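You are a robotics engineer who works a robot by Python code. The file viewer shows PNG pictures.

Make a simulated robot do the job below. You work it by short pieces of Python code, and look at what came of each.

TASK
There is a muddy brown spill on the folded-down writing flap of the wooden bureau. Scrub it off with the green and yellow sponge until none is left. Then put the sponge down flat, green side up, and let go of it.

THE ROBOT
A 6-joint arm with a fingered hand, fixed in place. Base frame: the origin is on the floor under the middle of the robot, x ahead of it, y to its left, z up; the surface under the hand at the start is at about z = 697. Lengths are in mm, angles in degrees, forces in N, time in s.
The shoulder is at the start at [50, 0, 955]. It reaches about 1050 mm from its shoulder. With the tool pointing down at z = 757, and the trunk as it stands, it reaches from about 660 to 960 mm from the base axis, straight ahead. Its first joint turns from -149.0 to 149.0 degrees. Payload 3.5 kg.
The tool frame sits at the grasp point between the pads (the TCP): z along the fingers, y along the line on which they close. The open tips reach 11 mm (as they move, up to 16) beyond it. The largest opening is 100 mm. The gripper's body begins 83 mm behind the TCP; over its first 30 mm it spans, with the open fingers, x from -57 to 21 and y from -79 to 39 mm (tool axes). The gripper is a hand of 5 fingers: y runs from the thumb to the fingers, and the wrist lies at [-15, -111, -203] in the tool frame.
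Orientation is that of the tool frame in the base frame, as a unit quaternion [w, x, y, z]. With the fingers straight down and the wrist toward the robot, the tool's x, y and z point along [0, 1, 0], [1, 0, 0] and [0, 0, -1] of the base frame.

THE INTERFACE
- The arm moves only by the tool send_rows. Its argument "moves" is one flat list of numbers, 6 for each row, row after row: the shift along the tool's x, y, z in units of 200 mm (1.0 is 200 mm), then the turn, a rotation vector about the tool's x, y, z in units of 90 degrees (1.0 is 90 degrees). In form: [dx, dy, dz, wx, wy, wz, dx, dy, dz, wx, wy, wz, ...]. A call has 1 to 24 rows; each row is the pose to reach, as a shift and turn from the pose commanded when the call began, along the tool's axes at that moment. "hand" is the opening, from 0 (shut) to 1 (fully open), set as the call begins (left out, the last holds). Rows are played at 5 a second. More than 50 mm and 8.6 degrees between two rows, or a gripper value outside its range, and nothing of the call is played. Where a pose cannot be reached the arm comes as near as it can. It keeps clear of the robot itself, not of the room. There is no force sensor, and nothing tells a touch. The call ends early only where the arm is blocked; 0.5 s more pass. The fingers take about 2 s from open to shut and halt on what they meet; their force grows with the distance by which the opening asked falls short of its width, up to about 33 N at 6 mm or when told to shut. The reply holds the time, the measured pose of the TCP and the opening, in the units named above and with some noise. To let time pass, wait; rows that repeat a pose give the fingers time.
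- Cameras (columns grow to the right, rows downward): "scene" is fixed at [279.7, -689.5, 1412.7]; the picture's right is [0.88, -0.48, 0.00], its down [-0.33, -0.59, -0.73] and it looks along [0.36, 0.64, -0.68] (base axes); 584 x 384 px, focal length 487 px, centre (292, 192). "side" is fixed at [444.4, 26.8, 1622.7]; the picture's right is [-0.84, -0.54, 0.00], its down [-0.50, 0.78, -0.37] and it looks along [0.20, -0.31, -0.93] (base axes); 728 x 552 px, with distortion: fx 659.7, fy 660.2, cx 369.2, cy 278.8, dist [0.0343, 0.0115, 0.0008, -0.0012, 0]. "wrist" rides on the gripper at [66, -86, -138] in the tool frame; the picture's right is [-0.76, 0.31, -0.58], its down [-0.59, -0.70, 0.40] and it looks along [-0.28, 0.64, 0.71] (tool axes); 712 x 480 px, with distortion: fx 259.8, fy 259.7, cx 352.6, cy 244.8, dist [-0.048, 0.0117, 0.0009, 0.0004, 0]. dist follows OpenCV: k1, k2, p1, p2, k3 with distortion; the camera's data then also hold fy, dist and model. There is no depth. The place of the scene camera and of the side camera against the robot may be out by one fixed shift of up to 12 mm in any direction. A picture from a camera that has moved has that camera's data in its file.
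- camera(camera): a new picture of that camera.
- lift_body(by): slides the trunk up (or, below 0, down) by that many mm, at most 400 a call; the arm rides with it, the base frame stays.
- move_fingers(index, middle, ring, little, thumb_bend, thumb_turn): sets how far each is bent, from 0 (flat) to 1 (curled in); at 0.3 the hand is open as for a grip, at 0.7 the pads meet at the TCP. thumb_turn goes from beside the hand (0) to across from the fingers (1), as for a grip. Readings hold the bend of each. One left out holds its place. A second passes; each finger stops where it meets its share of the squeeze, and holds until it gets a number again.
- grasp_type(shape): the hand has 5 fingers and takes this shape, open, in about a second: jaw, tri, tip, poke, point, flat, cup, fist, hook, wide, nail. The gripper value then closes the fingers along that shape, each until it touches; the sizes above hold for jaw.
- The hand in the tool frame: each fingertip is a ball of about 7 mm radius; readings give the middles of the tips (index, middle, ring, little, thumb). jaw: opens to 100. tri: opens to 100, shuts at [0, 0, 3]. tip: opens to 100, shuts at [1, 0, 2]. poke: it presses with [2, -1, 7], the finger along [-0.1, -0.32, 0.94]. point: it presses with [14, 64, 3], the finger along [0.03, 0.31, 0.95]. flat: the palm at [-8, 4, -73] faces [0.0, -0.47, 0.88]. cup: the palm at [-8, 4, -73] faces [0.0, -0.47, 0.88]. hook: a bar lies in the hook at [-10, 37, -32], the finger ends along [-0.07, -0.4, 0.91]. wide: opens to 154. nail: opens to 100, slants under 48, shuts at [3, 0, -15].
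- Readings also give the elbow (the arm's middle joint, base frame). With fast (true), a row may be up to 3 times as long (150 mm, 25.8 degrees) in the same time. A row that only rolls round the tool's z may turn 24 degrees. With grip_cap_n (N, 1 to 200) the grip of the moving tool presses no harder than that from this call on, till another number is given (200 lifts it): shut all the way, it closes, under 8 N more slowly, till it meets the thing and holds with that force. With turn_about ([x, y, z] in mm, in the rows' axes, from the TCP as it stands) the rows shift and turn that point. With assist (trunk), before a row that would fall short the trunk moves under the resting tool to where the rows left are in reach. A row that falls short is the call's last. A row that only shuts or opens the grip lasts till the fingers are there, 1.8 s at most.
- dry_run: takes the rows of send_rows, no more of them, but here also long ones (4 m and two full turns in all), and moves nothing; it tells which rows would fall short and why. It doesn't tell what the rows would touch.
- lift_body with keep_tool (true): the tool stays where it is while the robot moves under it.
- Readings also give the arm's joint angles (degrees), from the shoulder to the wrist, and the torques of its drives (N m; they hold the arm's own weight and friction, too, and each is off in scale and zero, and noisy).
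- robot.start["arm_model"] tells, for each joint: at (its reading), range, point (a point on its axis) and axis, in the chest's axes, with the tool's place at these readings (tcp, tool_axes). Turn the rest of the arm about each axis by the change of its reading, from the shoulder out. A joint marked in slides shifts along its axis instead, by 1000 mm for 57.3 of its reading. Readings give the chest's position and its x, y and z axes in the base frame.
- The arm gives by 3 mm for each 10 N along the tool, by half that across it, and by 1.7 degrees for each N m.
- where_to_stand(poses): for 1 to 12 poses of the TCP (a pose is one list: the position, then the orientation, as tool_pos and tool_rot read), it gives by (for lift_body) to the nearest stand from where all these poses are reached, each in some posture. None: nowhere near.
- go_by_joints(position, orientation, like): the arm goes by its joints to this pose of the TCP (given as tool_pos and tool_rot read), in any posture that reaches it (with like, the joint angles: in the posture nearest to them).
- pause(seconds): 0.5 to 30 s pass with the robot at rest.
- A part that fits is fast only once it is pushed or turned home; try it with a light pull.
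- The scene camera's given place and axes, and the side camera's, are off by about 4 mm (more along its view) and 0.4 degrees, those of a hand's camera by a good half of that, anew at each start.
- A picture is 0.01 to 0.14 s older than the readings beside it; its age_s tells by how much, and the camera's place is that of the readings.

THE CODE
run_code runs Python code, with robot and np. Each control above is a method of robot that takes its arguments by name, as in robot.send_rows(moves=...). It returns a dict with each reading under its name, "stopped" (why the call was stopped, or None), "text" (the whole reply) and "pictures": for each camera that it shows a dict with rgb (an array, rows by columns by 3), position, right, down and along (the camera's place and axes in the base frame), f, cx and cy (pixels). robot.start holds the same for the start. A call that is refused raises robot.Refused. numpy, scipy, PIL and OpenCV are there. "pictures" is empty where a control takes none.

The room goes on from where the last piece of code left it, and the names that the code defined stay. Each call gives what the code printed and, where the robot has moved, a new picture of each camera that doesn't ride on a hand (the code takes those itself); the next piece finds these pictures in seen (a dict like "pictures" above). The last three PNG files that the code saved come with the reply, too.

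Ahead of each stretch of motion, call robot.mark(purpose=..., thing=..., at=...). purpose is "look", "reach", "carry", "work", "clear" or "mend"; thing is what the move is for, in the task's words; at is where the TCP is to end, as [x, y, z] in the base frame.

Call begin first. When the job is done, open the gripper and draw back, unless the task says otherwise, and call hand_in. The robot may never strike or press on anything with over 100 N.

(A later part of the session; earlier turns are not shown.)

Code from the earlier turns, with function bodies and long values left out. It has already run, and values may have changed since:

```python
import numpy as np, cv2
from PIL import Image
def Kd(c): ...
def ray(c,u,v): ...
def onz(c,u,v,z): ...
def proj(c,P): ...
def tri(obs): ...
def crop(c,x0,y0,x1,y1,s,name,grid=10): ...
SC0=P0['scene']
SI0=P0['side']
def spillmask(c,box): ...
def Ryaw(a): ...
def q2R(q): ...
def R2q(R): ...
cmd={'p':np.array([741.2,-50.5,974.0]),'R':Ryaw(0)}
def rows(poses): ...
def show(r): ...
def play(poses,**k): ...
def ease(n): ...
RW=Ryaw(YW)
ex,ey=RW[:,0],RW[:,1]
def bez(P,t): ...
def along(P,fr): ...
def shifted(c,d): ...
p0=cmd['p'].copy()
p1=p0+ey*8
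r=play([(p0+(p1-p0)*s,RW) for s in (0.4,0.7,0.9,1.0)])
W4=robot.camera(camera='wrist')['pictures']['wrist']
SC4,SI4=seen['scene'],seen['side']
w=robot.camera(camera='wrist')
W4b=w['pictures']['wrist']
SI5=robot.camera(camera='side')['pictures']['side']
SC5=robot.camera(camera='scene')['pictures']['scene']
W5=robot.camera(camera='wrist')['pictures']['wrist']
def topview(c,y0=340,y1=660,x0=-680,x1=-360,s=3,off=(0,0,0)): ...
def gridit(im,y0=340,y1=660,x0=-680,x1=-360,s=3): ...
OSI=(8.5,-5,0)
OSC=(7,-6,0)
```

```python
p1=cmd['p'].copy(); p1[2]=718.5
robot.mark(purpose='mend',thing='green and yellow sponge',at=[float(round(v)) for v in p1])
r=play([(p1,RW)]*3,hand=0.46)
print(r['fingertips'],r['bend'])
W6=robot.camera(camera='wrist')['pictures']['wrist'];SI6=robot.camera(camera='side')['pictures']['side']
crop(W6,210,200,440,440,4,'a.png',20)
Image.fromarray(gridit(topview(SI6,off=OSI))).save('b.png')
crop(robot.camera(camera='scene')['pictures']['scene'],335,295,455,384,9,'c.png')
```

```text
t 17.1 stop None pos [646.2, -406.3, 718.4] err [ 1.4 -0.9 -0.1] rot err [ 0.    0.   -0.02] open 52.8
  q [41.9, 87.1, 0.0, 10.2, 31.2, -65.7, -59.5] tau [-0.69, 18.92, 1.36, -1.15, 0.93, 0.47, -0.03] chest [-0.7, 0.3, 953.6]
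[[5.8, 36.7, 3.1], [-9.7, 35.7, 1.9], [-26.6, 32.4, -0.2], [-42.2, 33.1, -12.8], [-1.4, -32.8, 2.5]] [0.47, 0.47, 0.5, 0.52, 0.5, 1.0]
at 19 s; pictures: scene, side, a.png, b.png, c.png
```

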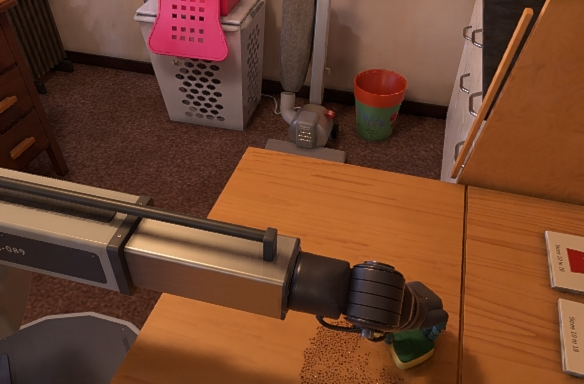

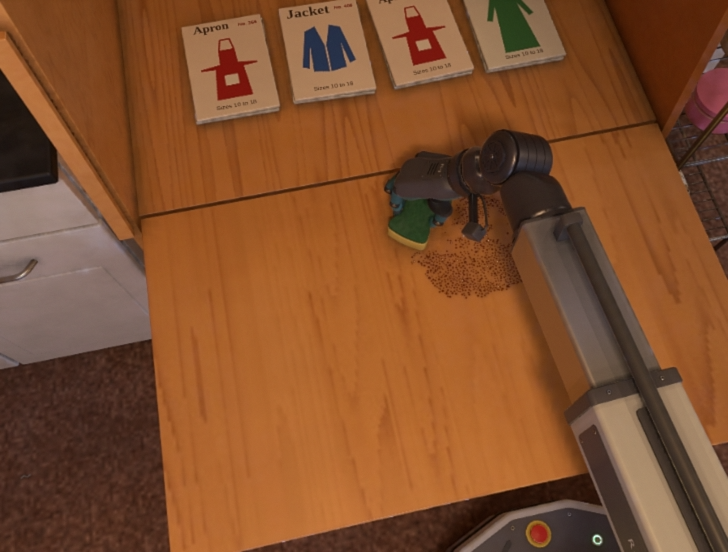

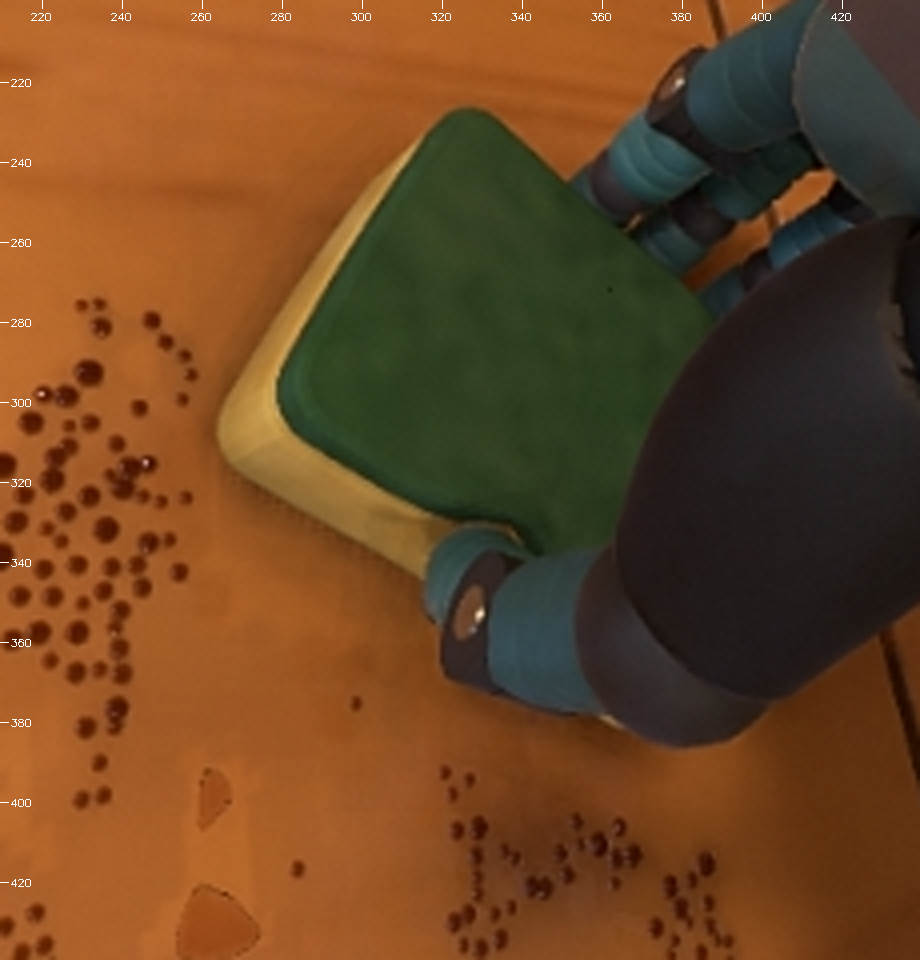

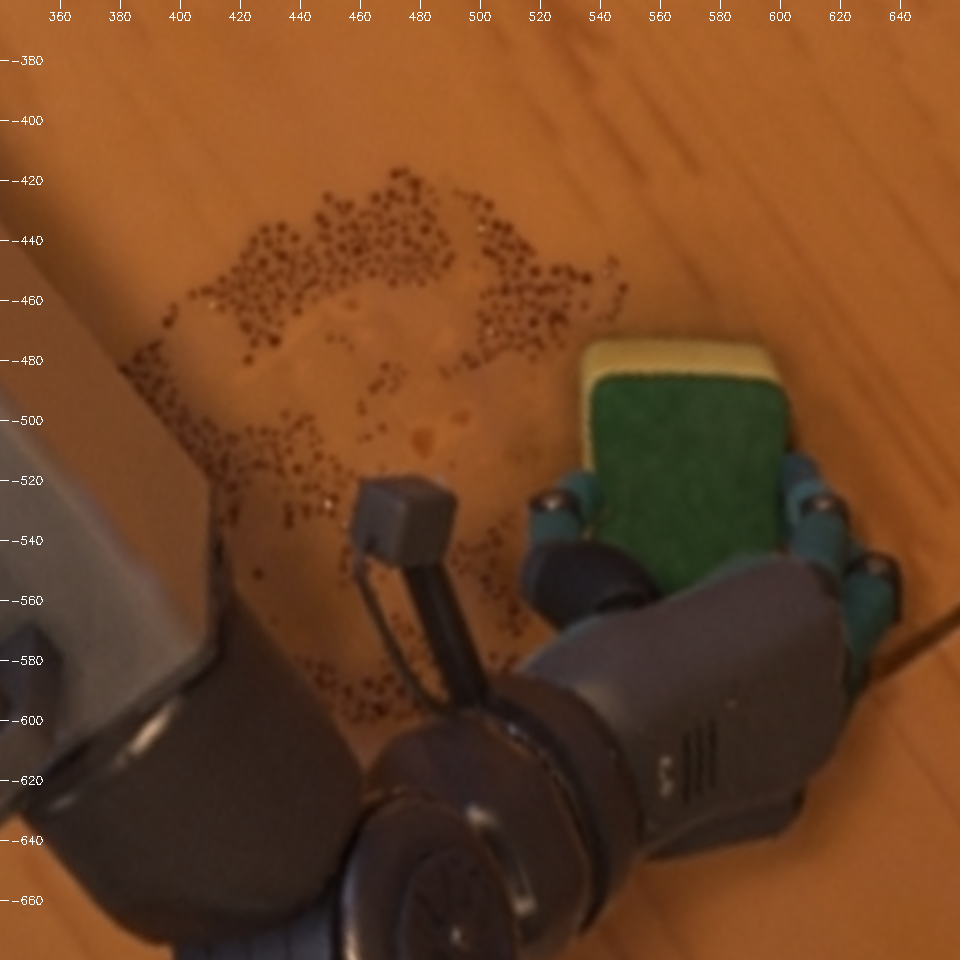

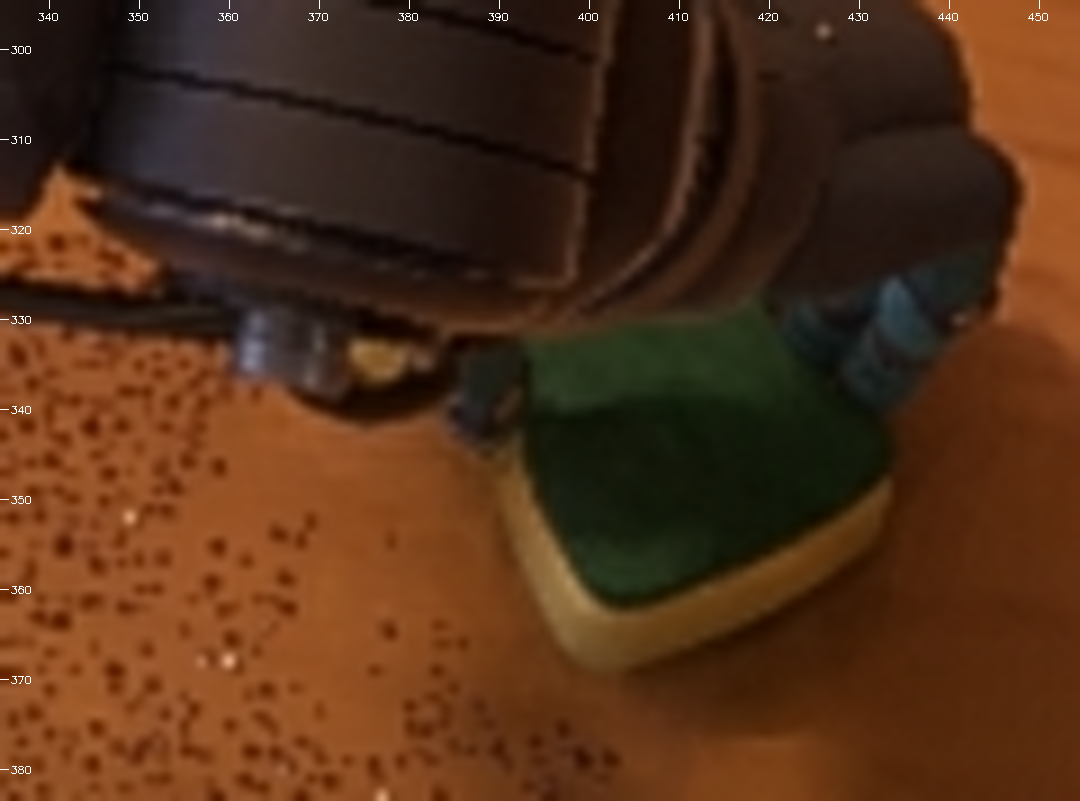

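```python
SOFF=np.array([-8.,1.])   # sponge middle in the tool's x,y
def tcp(xs,ys,z): return (xs-SOFF[0])*ex+(ys-SOFF[1])*ey+np.array([0,0,z])
def now_s(): return np.array([cmd['p']@ex+SOFF[0],cmd['p']@ey+SOFF[1]])
def smooth_path(way,step,rad=20):
    way=[np.array(w,float) for w in way];C=[way[0]]
    for a,b,c in zip(way,way[1:],way[2:]):
        d1=min(rad,np.linalg.norm(b-a)/2);d2=min(rad,np.linalg.norm(c-b)/2)
        s=b+(a-b)/np.linalg.norm(a-b)*d1;e=b+(c-b)/np.linalg.norm(c-b)*d2
        C+=[bez([s,b,e],t) for t in np.linspace(0,1,12)]
    C.append(way[-1]);C=np.array(C)
    L=np.r_[0,np.cumsum(np.linalg.norm(np.diff(C,axis=0),axis=1))]
    n=int(np.ceil(L[-1]/step))
    return [np.array([np.interp(f,L,C[:,k]) for k in range(C.shape[1])]) for f in np.linspace(0,L[-1],n+1)[1:]]
ZW=717.5
pts=smooth_path([now_s(),(-450,562),(-450,385)],20,25)
poses=[(tcp(a,b,ZW),RW) for a,b in pts]
print(len(poses),robot.dry_run(moves=rows(poses))['text'])
robot.mark(purpose='work',thing='muddy brown spill',at=[float(round(v)) for v in poses[-1][0]])
r=play(poses)
print(r['fingertips'],r['bend'])
def look():
    global Wn,SIn,SCn
    Wn=robot.camera(camera='wrist')['pictures']['wrist'];SIn=robot.camera(camera='side')['pictures']['side'];SCn=robot.camera(camera='scene')['pictures']['scene']
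    Image.fromarray(Wn['rgb']).resize((1424,960),Image.LANCZOS).save('a.png')
    kw=dict(y0=300,y1=660,x0=-700,x1=-340)
    Image.fromarray(gridit(topview(SIn,off=OSI,**kw),**kw)).save('b.png')
    Image.fromarray(gridit(topview(SCn,off=OSC,**kw),**kw)).save('c.png')
look()
```

```text
12 every row is in reach
fingertips at the last pose, as now bent (base frame): [[481.0, -358.0, 712.0], [483.0, -375.0, 713.0], [481.0, -392.0, 716.0], [483.0, -407.0, 728.0], [428.0, -372.0, 713.0]]
t 22.8 stop None pos [456.4, -367.3, 718.9] err [1.5 1.3 1.4] rot err [-0.13 -0.34 -0.18] open 35.5
  q [53.2, 86.2, 0.0, 1.2, 34.8, -70.9, -70.4] tau [-0.07, 13.68, 1.62, -1.83, 0.09, -0.18, 0.07] chest [-1.0, 0.4, 953.6]
[[6.5, 26.8, 4.6], [-11.2, 26.9, 4.5], [-27.9, 22.6, 1.2], [-42.9, 20.6, -11.3], [0.9, -27.8, 3.9]] [0.54, 0.54, 0.58, 0.6, 0.56, 1.0]
at 23 s; pictures: scene, side, a.png, b.png, c.png
```

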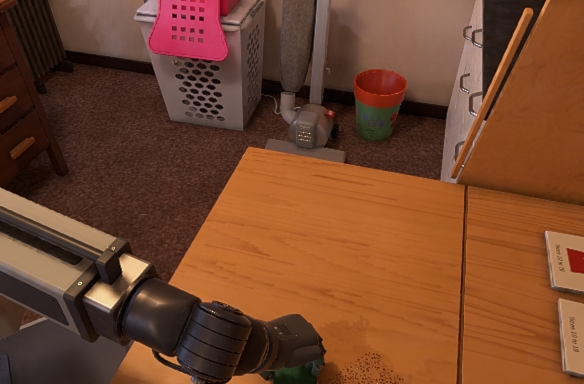

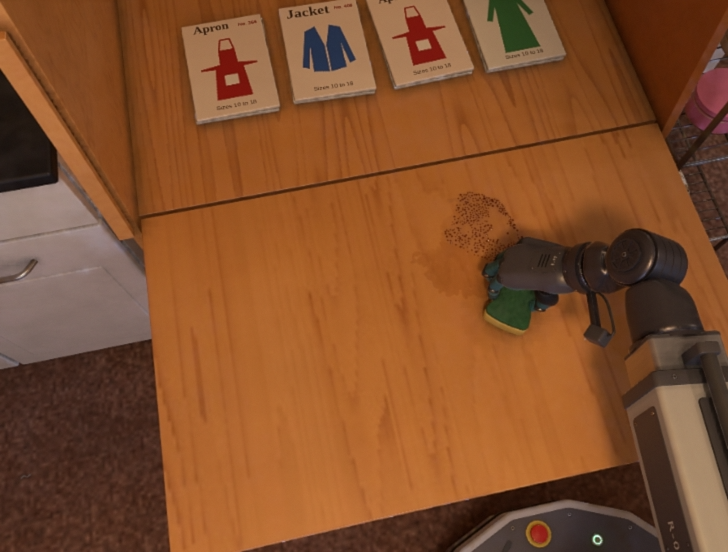

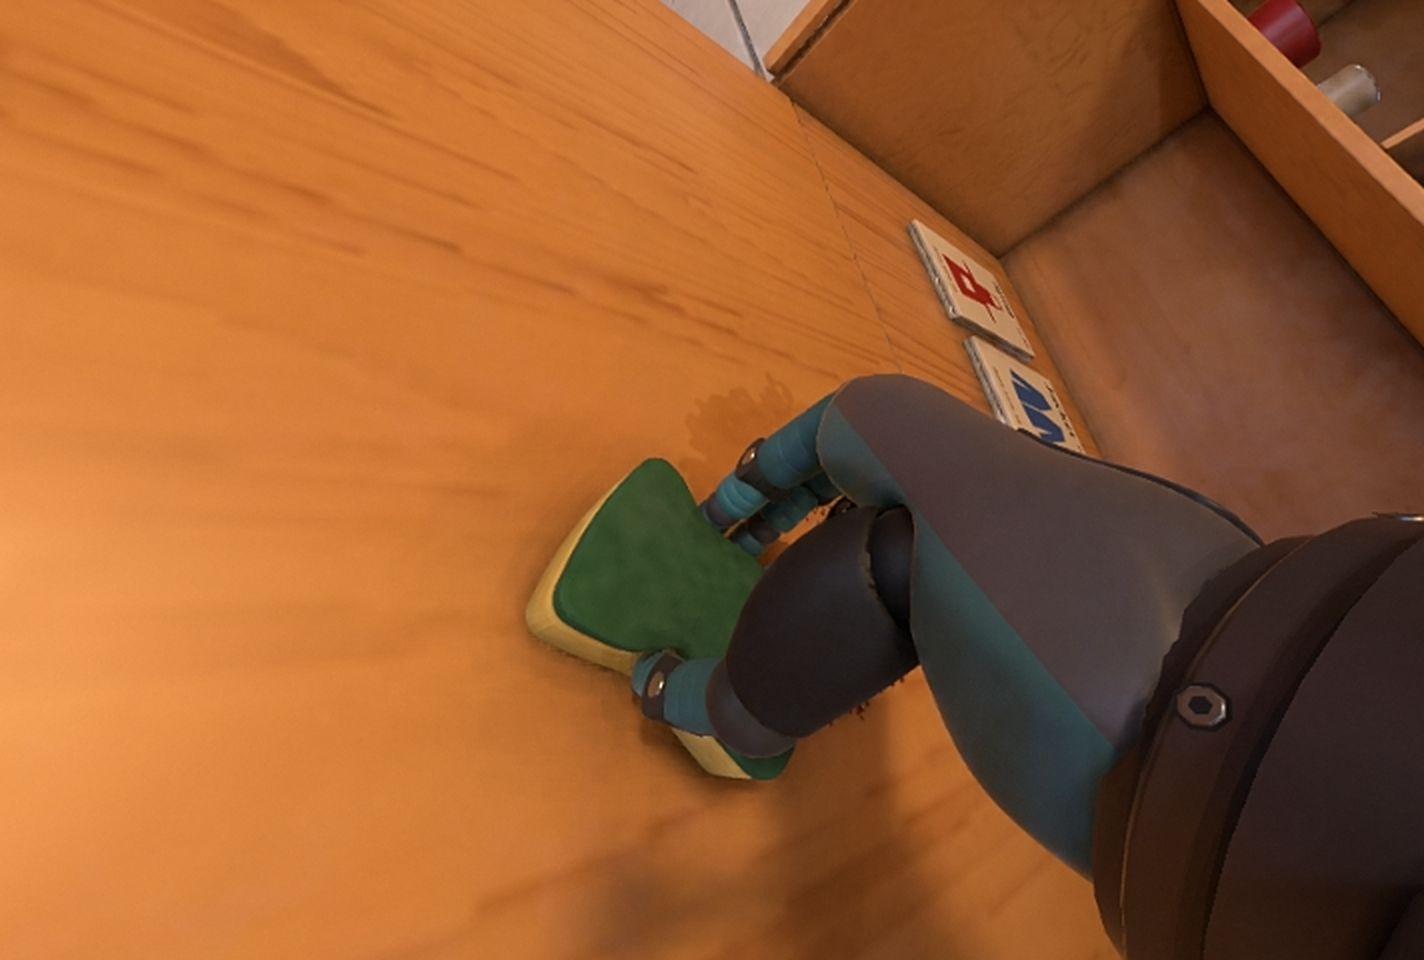

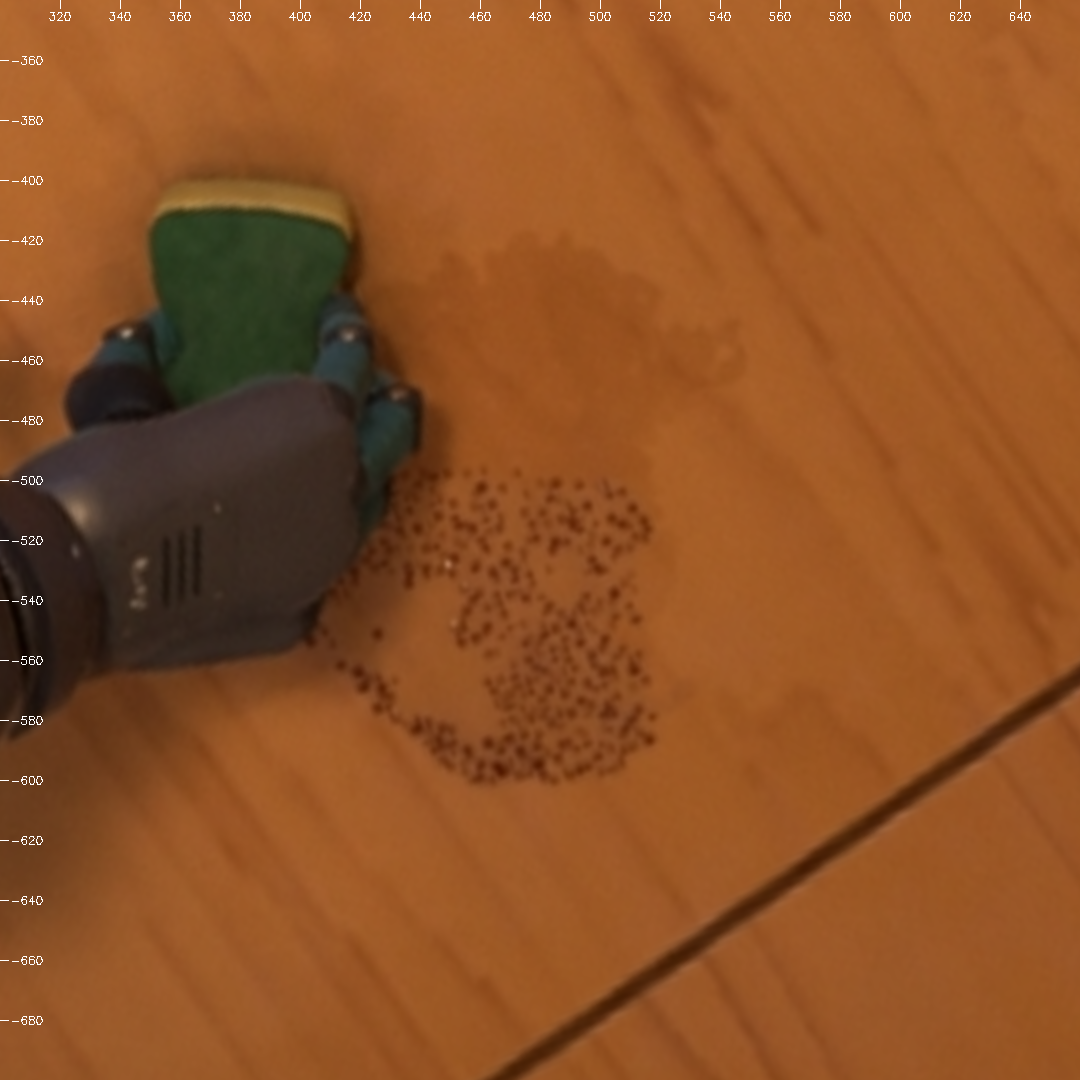

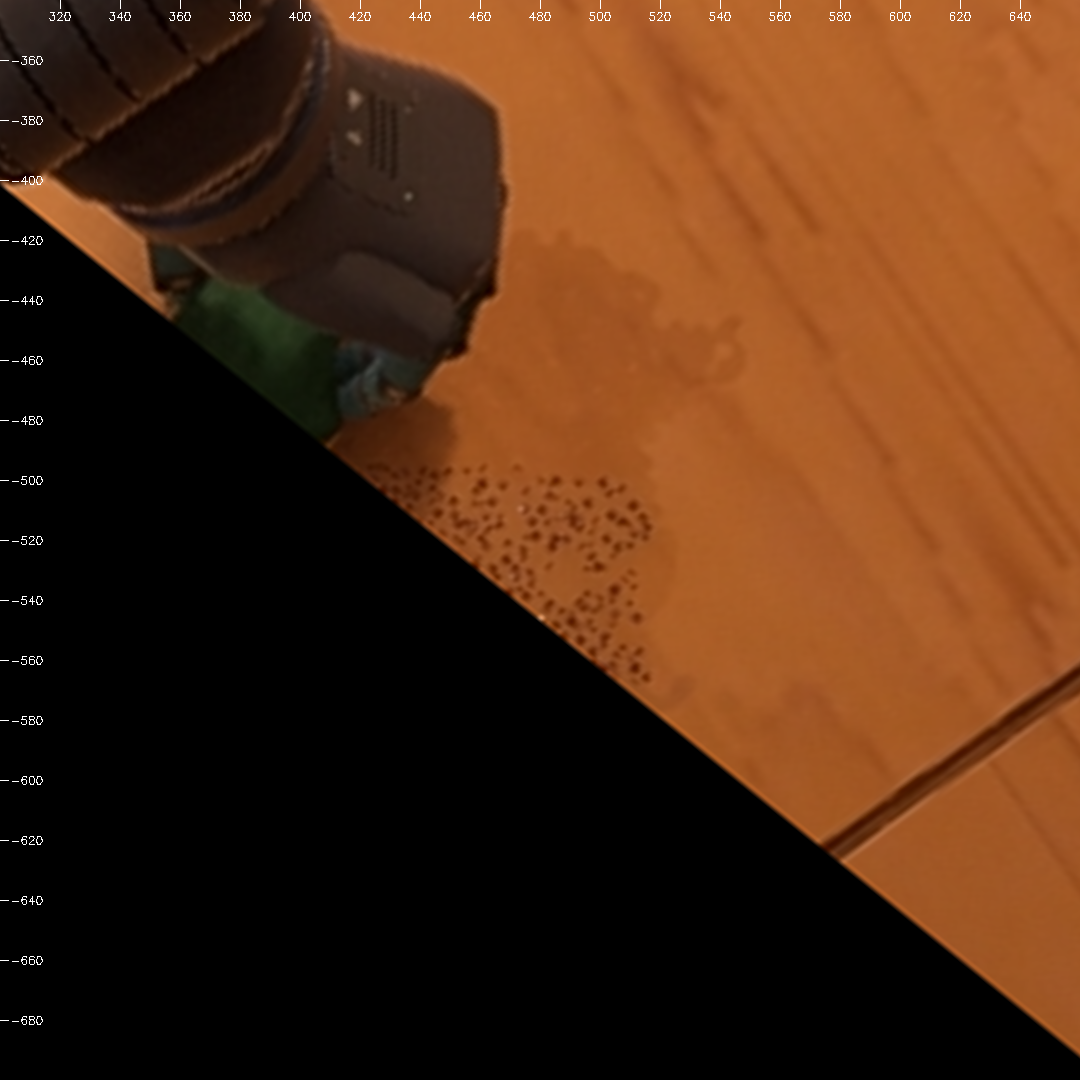

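```python
pts=smooth_path([now_s(),(-512,380),(-512,545),(-570,520),(-570,405)],21,22)
poses=[(tcp(a,b,ZW),RW) for a,b in pts]
print(len(poses),robot.dry_run(moves=rows(poses))['text'])
robot.mark(purpose='work',thing='muddy brown spill',at=[float(round(v)) for v in poses[-1][0]])
r=play(poses)
print(r['fingertips'],r['bend'])
look()
```

```text
19 every row is in reach
fingertips at the last pose, as now bent (base frame): [[521.0, -473.0, 713.0], [524.0, -489.0, 713.0], [522.0, -507.0, 716.0], [524.0, -522.0, 728.0], [468.0, -487.0, 713.0]]
t 27.4 stop None pos [495.4, -481.4, 720.1] err [-0.1  1.9  2.6] rot err [-0.13 -0.34 -0.18] open 35.5
  q [56.6, 87.0, 0.0, 7.9, 35.3, -73.5, -72.9] tau [1.26, 17.82, 1.64, -2.22, 0.22, -0.18, 0.05] chest [-1.0, 0.2, 953.6]
[[6.5, 26.8, 4.6], [-11.2, 26.9, 4.5], [-27.9, 22.6, 1.2], [-42.9, 20.6, -11.3], [0.9, -27.8, 3.9]] [0.54, 0.54, 0.58, 0.61, 0.56, 1.0]
at 27 s; pictures: scene, side, a.png, b.png, c.png
```

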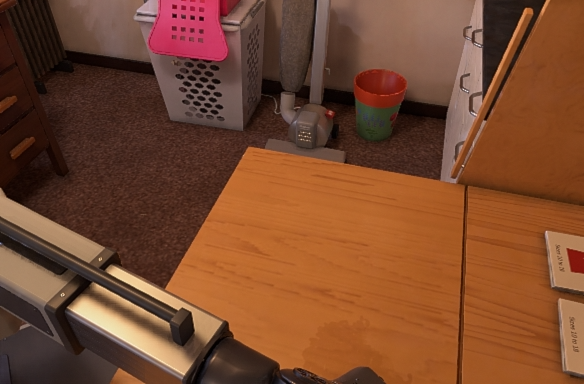

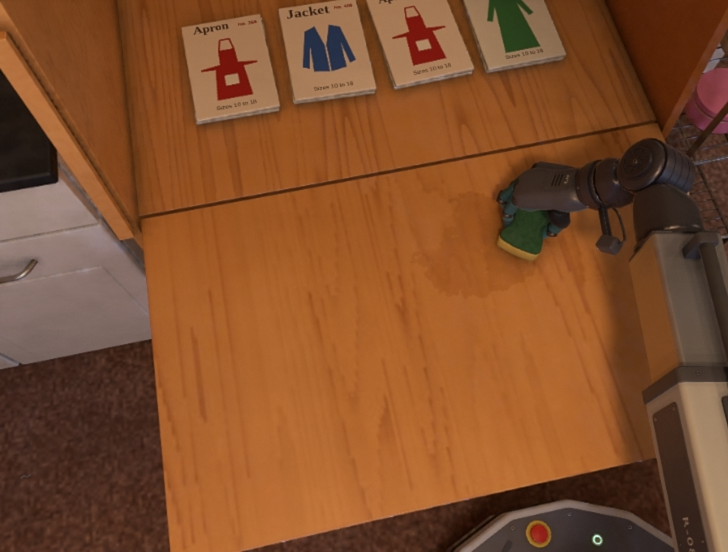

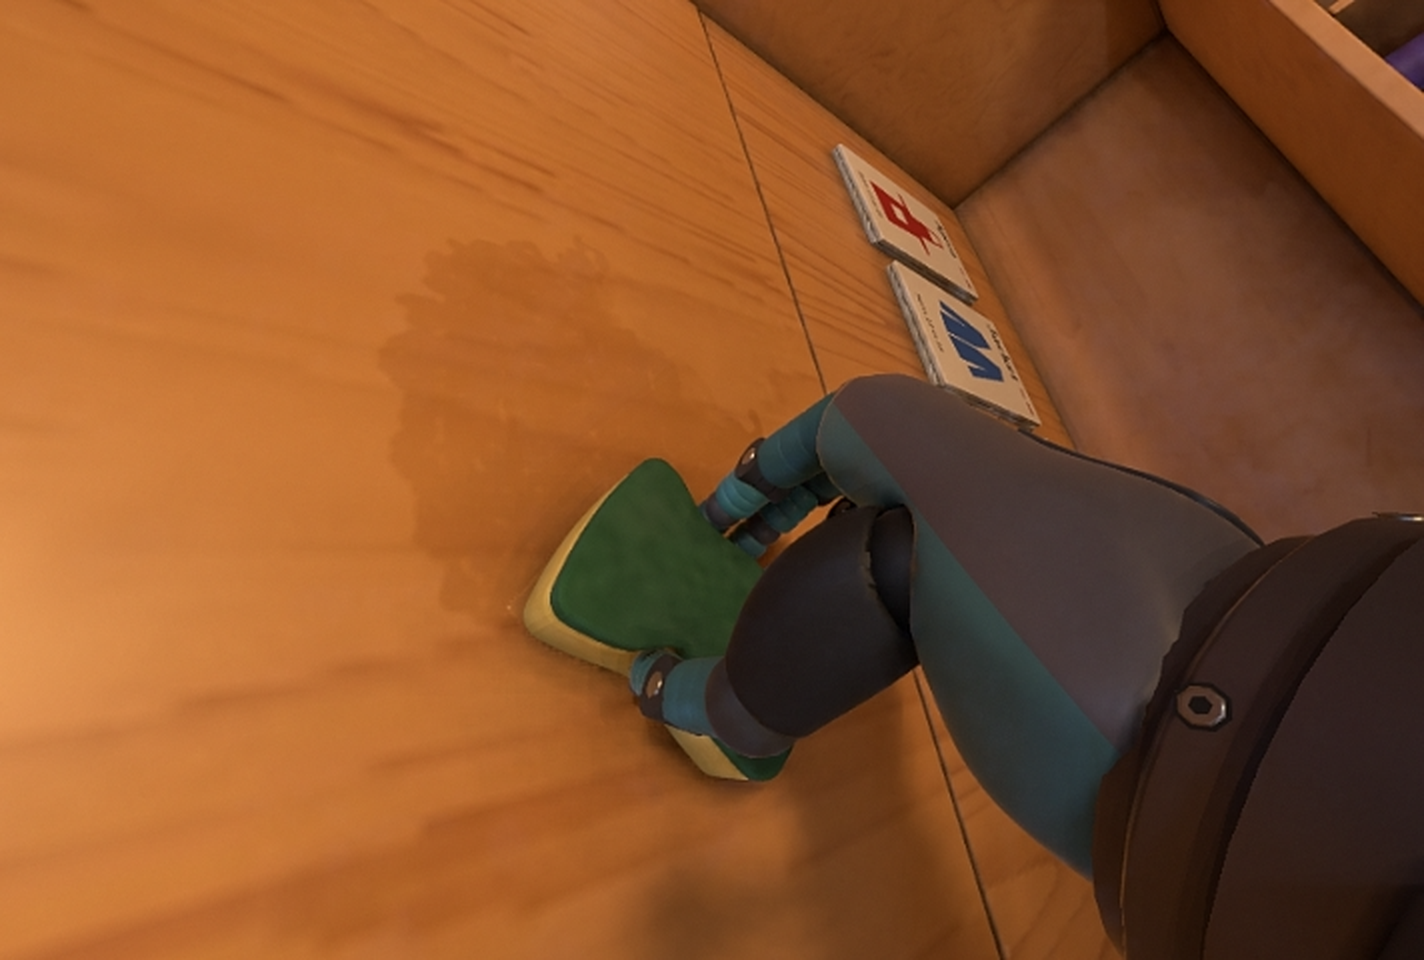

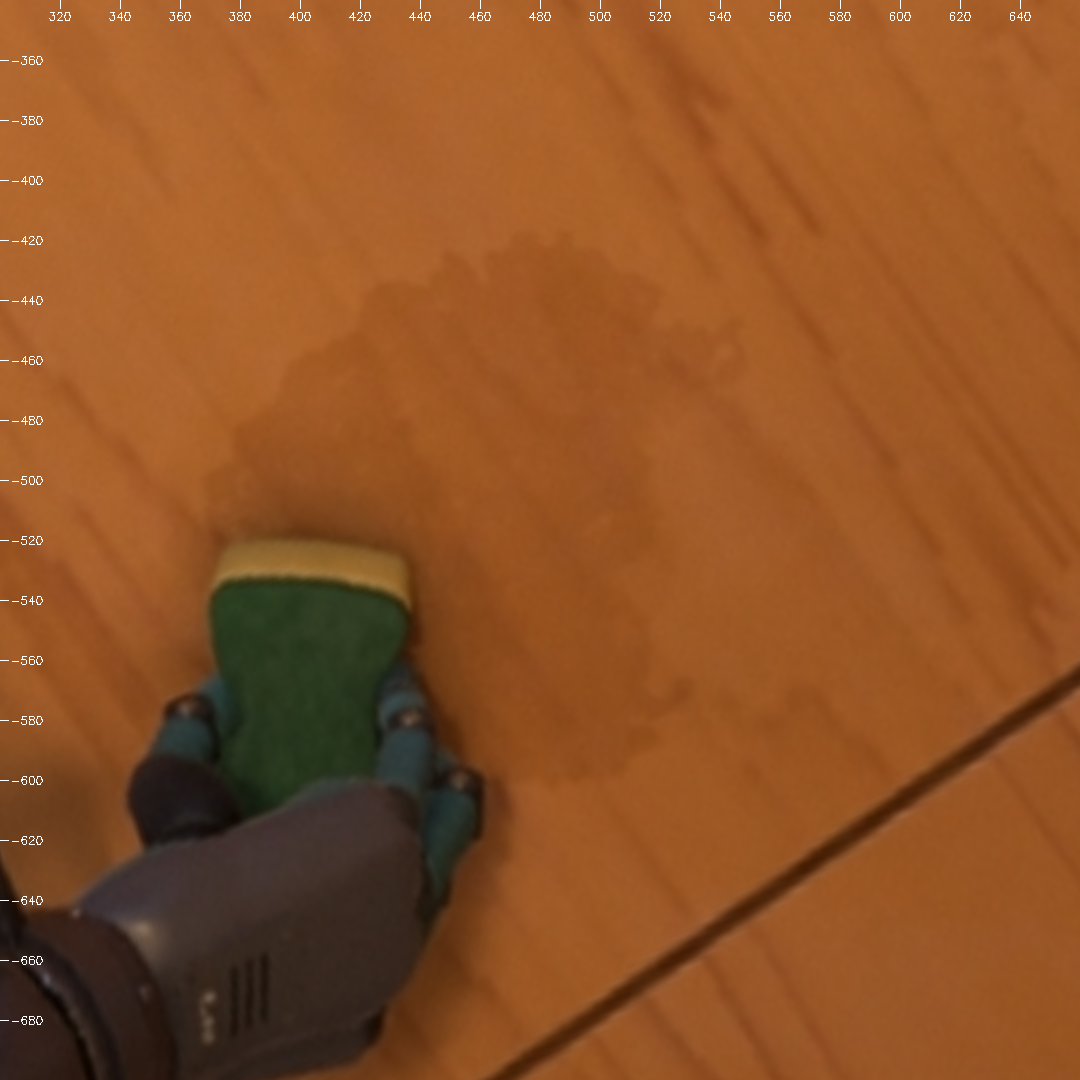

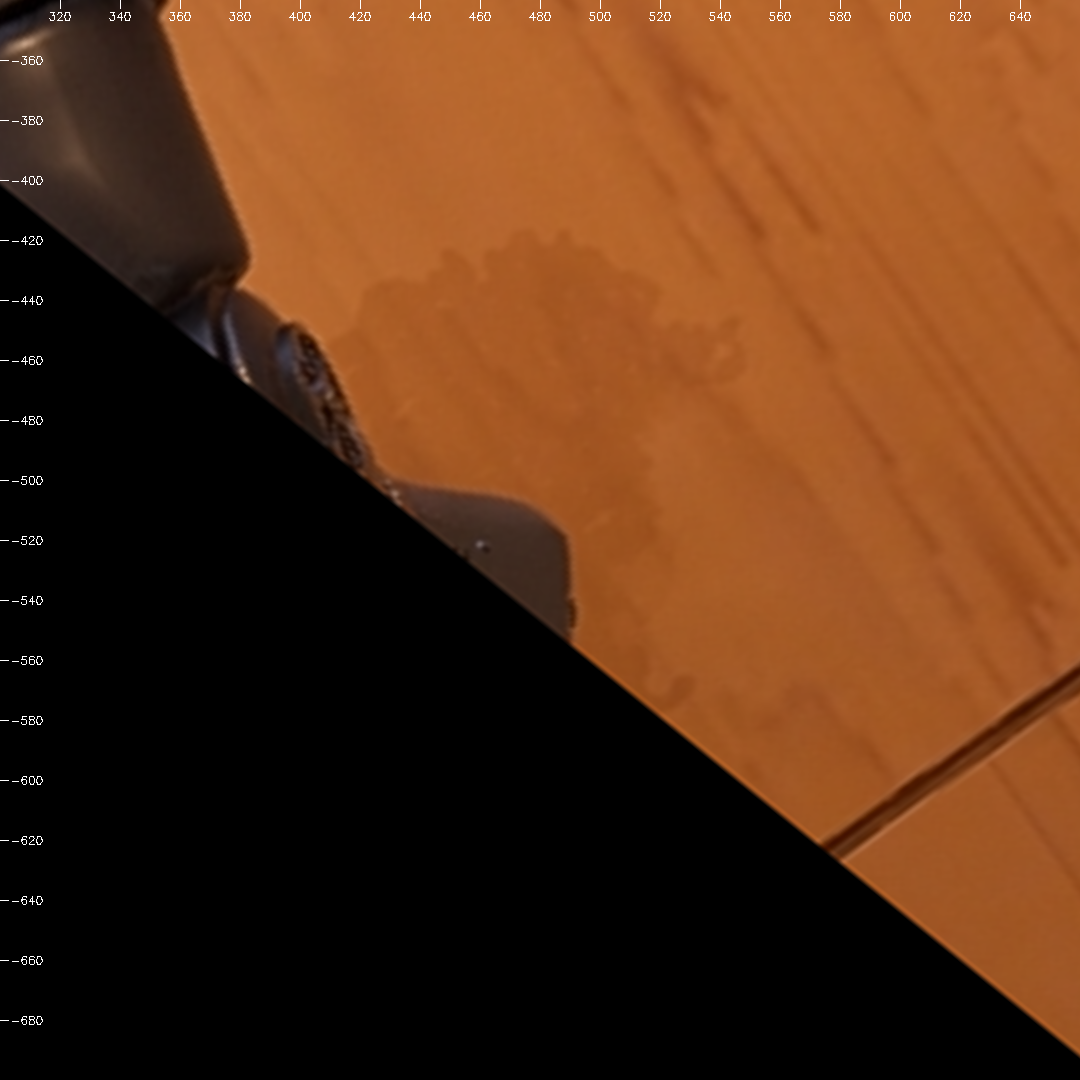

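```python
kw=dict(y0=300,y1=660,x0=-700,x1=-340)
def avgcam(name,n=4):
    cs=[robot.camera(camera=name)['pictures'][name] for _ in range(n)]
    c=dict(cs[-1]);c['rgb']=np.mean([x['rgb'] for x in cs],0).astype(np.float32);return c
def ratio(c,c0,off,name,lo=0.82,hi=1.08):
    a=topview(dict(c,rgb=c['rgb'].astype(np.float32)),off=off,**kw);b=topview(dict(c0,rgb=c0['rgb'].astype(np.float32)),off=off,**kw)
    a=cv2.GaussianBlur(a,(0,0),3);b=cv2.GaussianBlur(b,(0,0),3)
    q=(a+1)/(b+1)
    def at(x,y,h=6): return q[int((kw['x1']-x-h)*3):int((kw['x1']-x+h)*3),int((y-kw['y0']-h)*3):int((y-kw['y0']+h)*3)].reshape(-1,3).mean(0)
    ref=at(-420,560)
    for p in [(-405,480),(-435,480),(-460,440),(-470,490),(-490,420),(-520,505),(-520,560),(-580,490),(-615,490),(-570,570)]: print(p,(at(*p)/ref).round(3),end='; ')
    print()
    g=(q/ref)[...,:2].mean(-1)
    im=np.clip((g-lo)/(hi-lo)*255,0,255).astype(np.uint8)
    Image.fromarray(gridit(np.dstack([im]*3),**kw)).save(name)
SIa=avgcam('side');SCa=avgcam('scene')
ratio(SIa,SI0,OSI,'a.png');ratio(SCa,SC0,OSC,'b.png')
```

```text
(-405, 480) [0.942 0.935 0.928]; (-435, 480) [0.879 0.842 0.775]; (-460, 440) [0.882 0.842 0.762]; (-470, 490) [0.886 0.844 0.779]; (-490, 420) [0.836 0.789 0.679]; (-520, 505) [3.023 5.378 4.428]; (-520, 560) [0.934 0.921 0.908]; (-580, 490) [0.849 0.794 0.697]; (-615, 490) [0.93  0.908 0.858]; (-570, 570) [0.92  0.912 0.896]; 
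(-405, 480) [0.932 0.918 0.894]; (-435, 480) [0.871 0.824 0.748]; (-460, 440) [0.878 0.825 0.734]; (-470, 490) [0.873 0.825 0.747]; (-490, 420) [0.481 0.477 0.606]; (-520, 505) [3.151 8.389 6.846]; (-520, 560) [0.916 0.897 0.878]; (-580, 490) [0.922 0.906 0.881]; (-615, 490) [0.922 0.906 0.881]; (-570, 570) [0.906 0.889 0.865];
at 27 s; pictures: a.png, b.png
```

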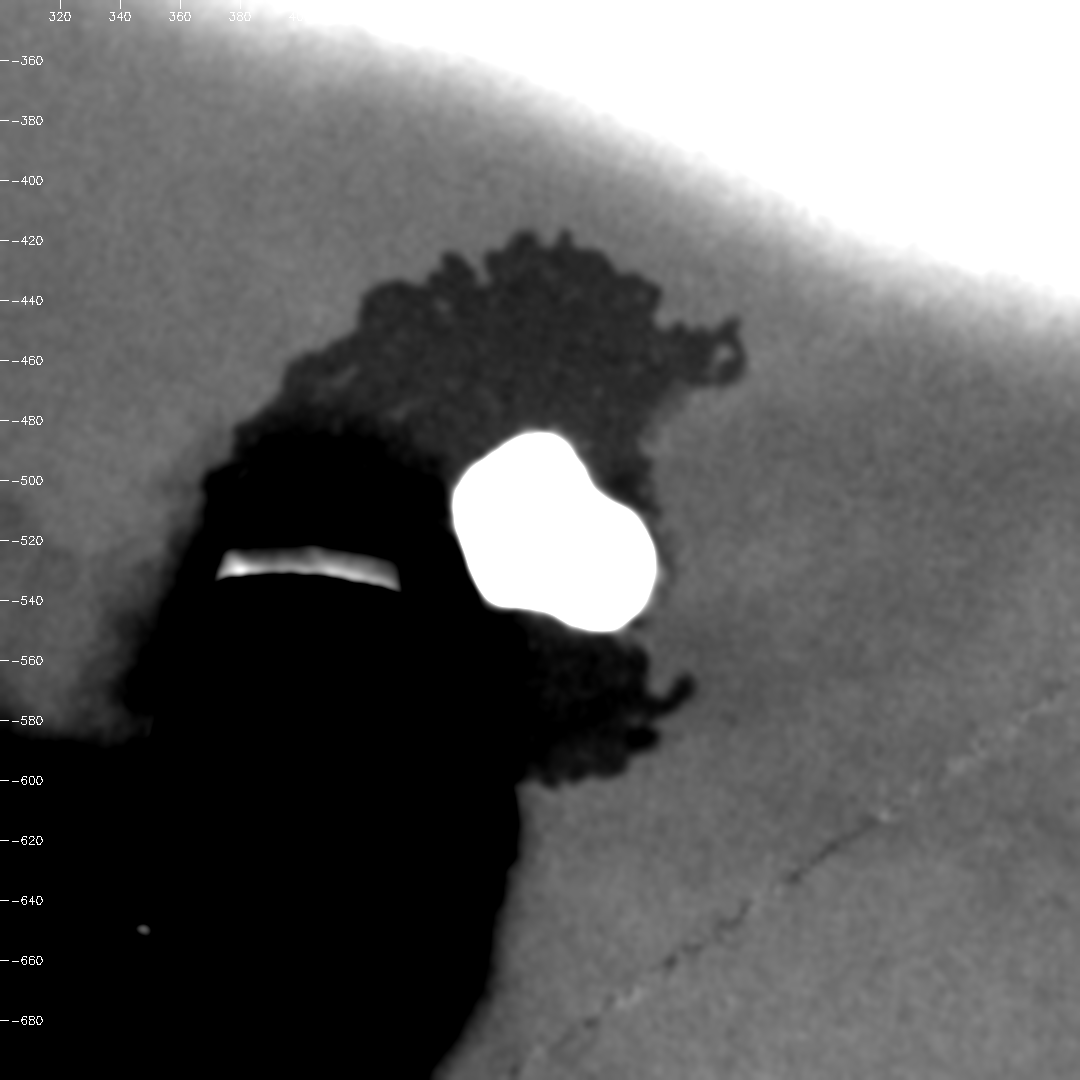

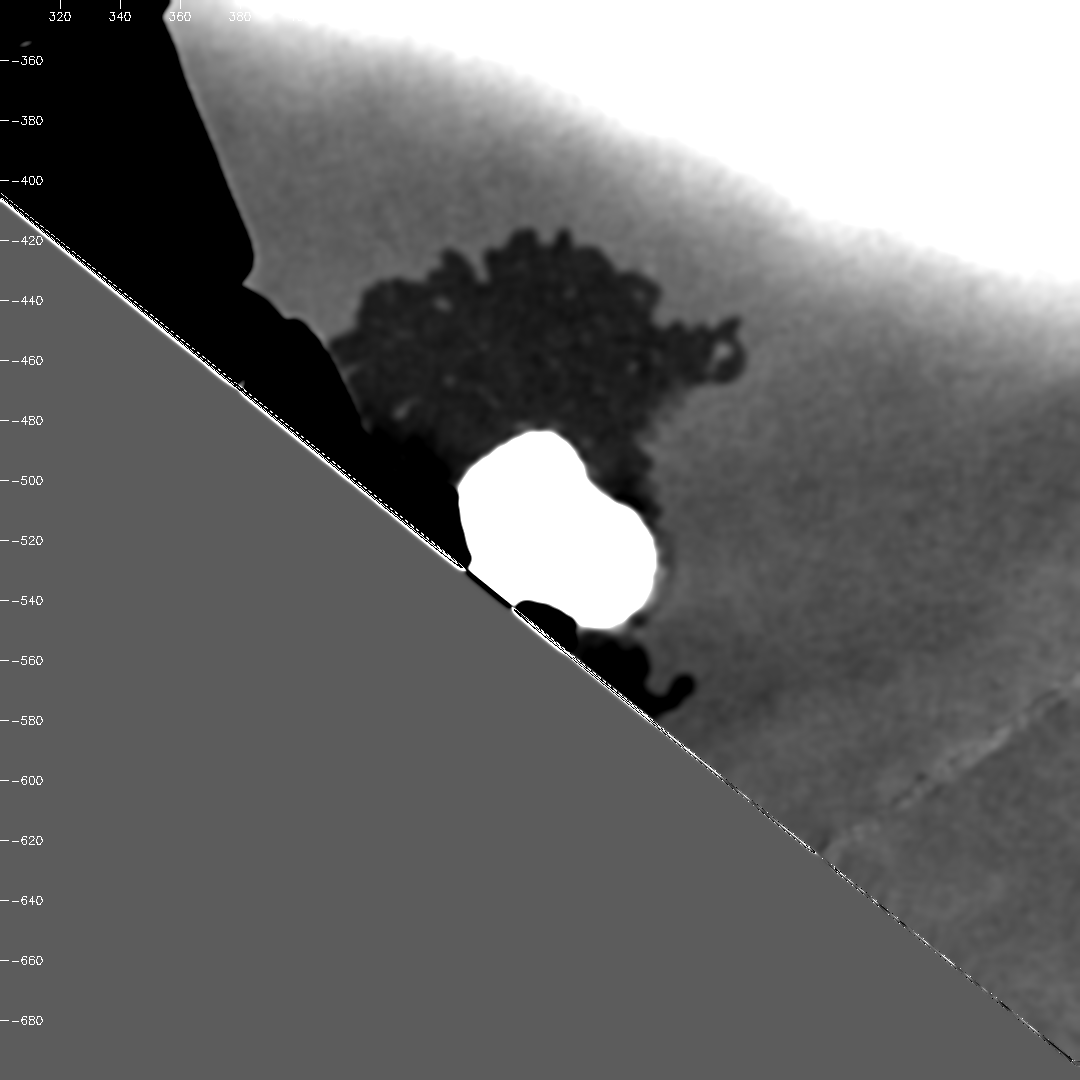

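```python
pts=smooth_path([now_s(),(-570,520),(-512,535),(-512,378),(-450,385),(-450,575)],28,22)
poses=[(tcp(a,b,ZW),RW) for a,b in pts]
print(len(poses),robot.dry_run(moves=rows(poses))['text'])
robot.mark(purpose='work',thing='muddy brown spill',at=[float(round(v)) for v in poses[-1][0]])
r=play(poses)
print(r['fingertips'],r['bend'])
SIb=avgcam('side');SCb=avgcam('scene');Wb=robot.camera(camera='wrist')['pictures']['wrist']
ratio(SIb,SI0,OSI,'a.png',0.7,1.15);ratio(SCb,SC0,OSC,'b.png',0.7,1.15)
Image.fromarray(Wb['rgb']).resize((1424,960),Image.LANCZOS).save('c.png')
```

```text
20 every row is in reach
fingertips at the last pose, as now bent (base frame): [[667.0, -325.0, 713.0], [670.0, -342.0, 713.0], [668.0, -359.0, 716.0], [670.0, -374.0, 728.0], [614.0, -340.0, 713.0]]
t 31.8 stop None pos [641.7, -335.4, 718.6] err [-0.3  0.2  1.1] rot err [-0.1   0.24 -0.02] open 35.8
  q [37.2, 87.0, 0.0, 7.6, 29.3, -63.3, -54.9] tau [-1.14, 17.58, 1.17, -0.29, 0.93, 0.42, -0.05] chest [-0.8, 0.4, 953.6]
[[5.9, 25.8, 4.9], [-10.7, 25.9, 4.2], [-27.9, 22.6, 1.2], [-42.9, 20.6, -11.3], [1.1, -29.8, 3.7]] [0.55, 0.55, 0.59, 0.61, 0.55, 1.0]
(-405, 480) [3.524 1.45  1.169]; (-435, 480) [2.369 1.087 1.348]; (-460, 440) [2.356 0.912 0.681]; (-470, 490) [1.451 0.631 0.669]; (-490, 420) [0.903 0.429 0.634]; (-520, 505) [3.608 3.281 4.821]; (-520, 560) [1.33  0.737 1.119]; (-580, 490) [1.034 0.582 1.073]; (-615, 490) [1.04  0.55  0.845]; (-570, 570) [1.914 0.759 0.622]; 
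(-405, 480) [3.961 2.212 0.984]; (-435, 480) [3.732 2.027 0.843]; (-460, 440) [2.723 1.405 0.582]; (-470, 490) [3.536 1.917 0.805]; (-490, 420) [2.269 1.159 0.473]; (-520, 505) [12.469 18.826  6.909]; (-520, 560) [2.028 0.992 0.285]; (-580, 490) [3.966 2.21  0.972]; (-615, 490) [3.966 2.21  0.972]; (-570, 570) [2.406 1.259 0.596];
at 32 s; pictures: scene, side, a.png, b.png, c.png
```

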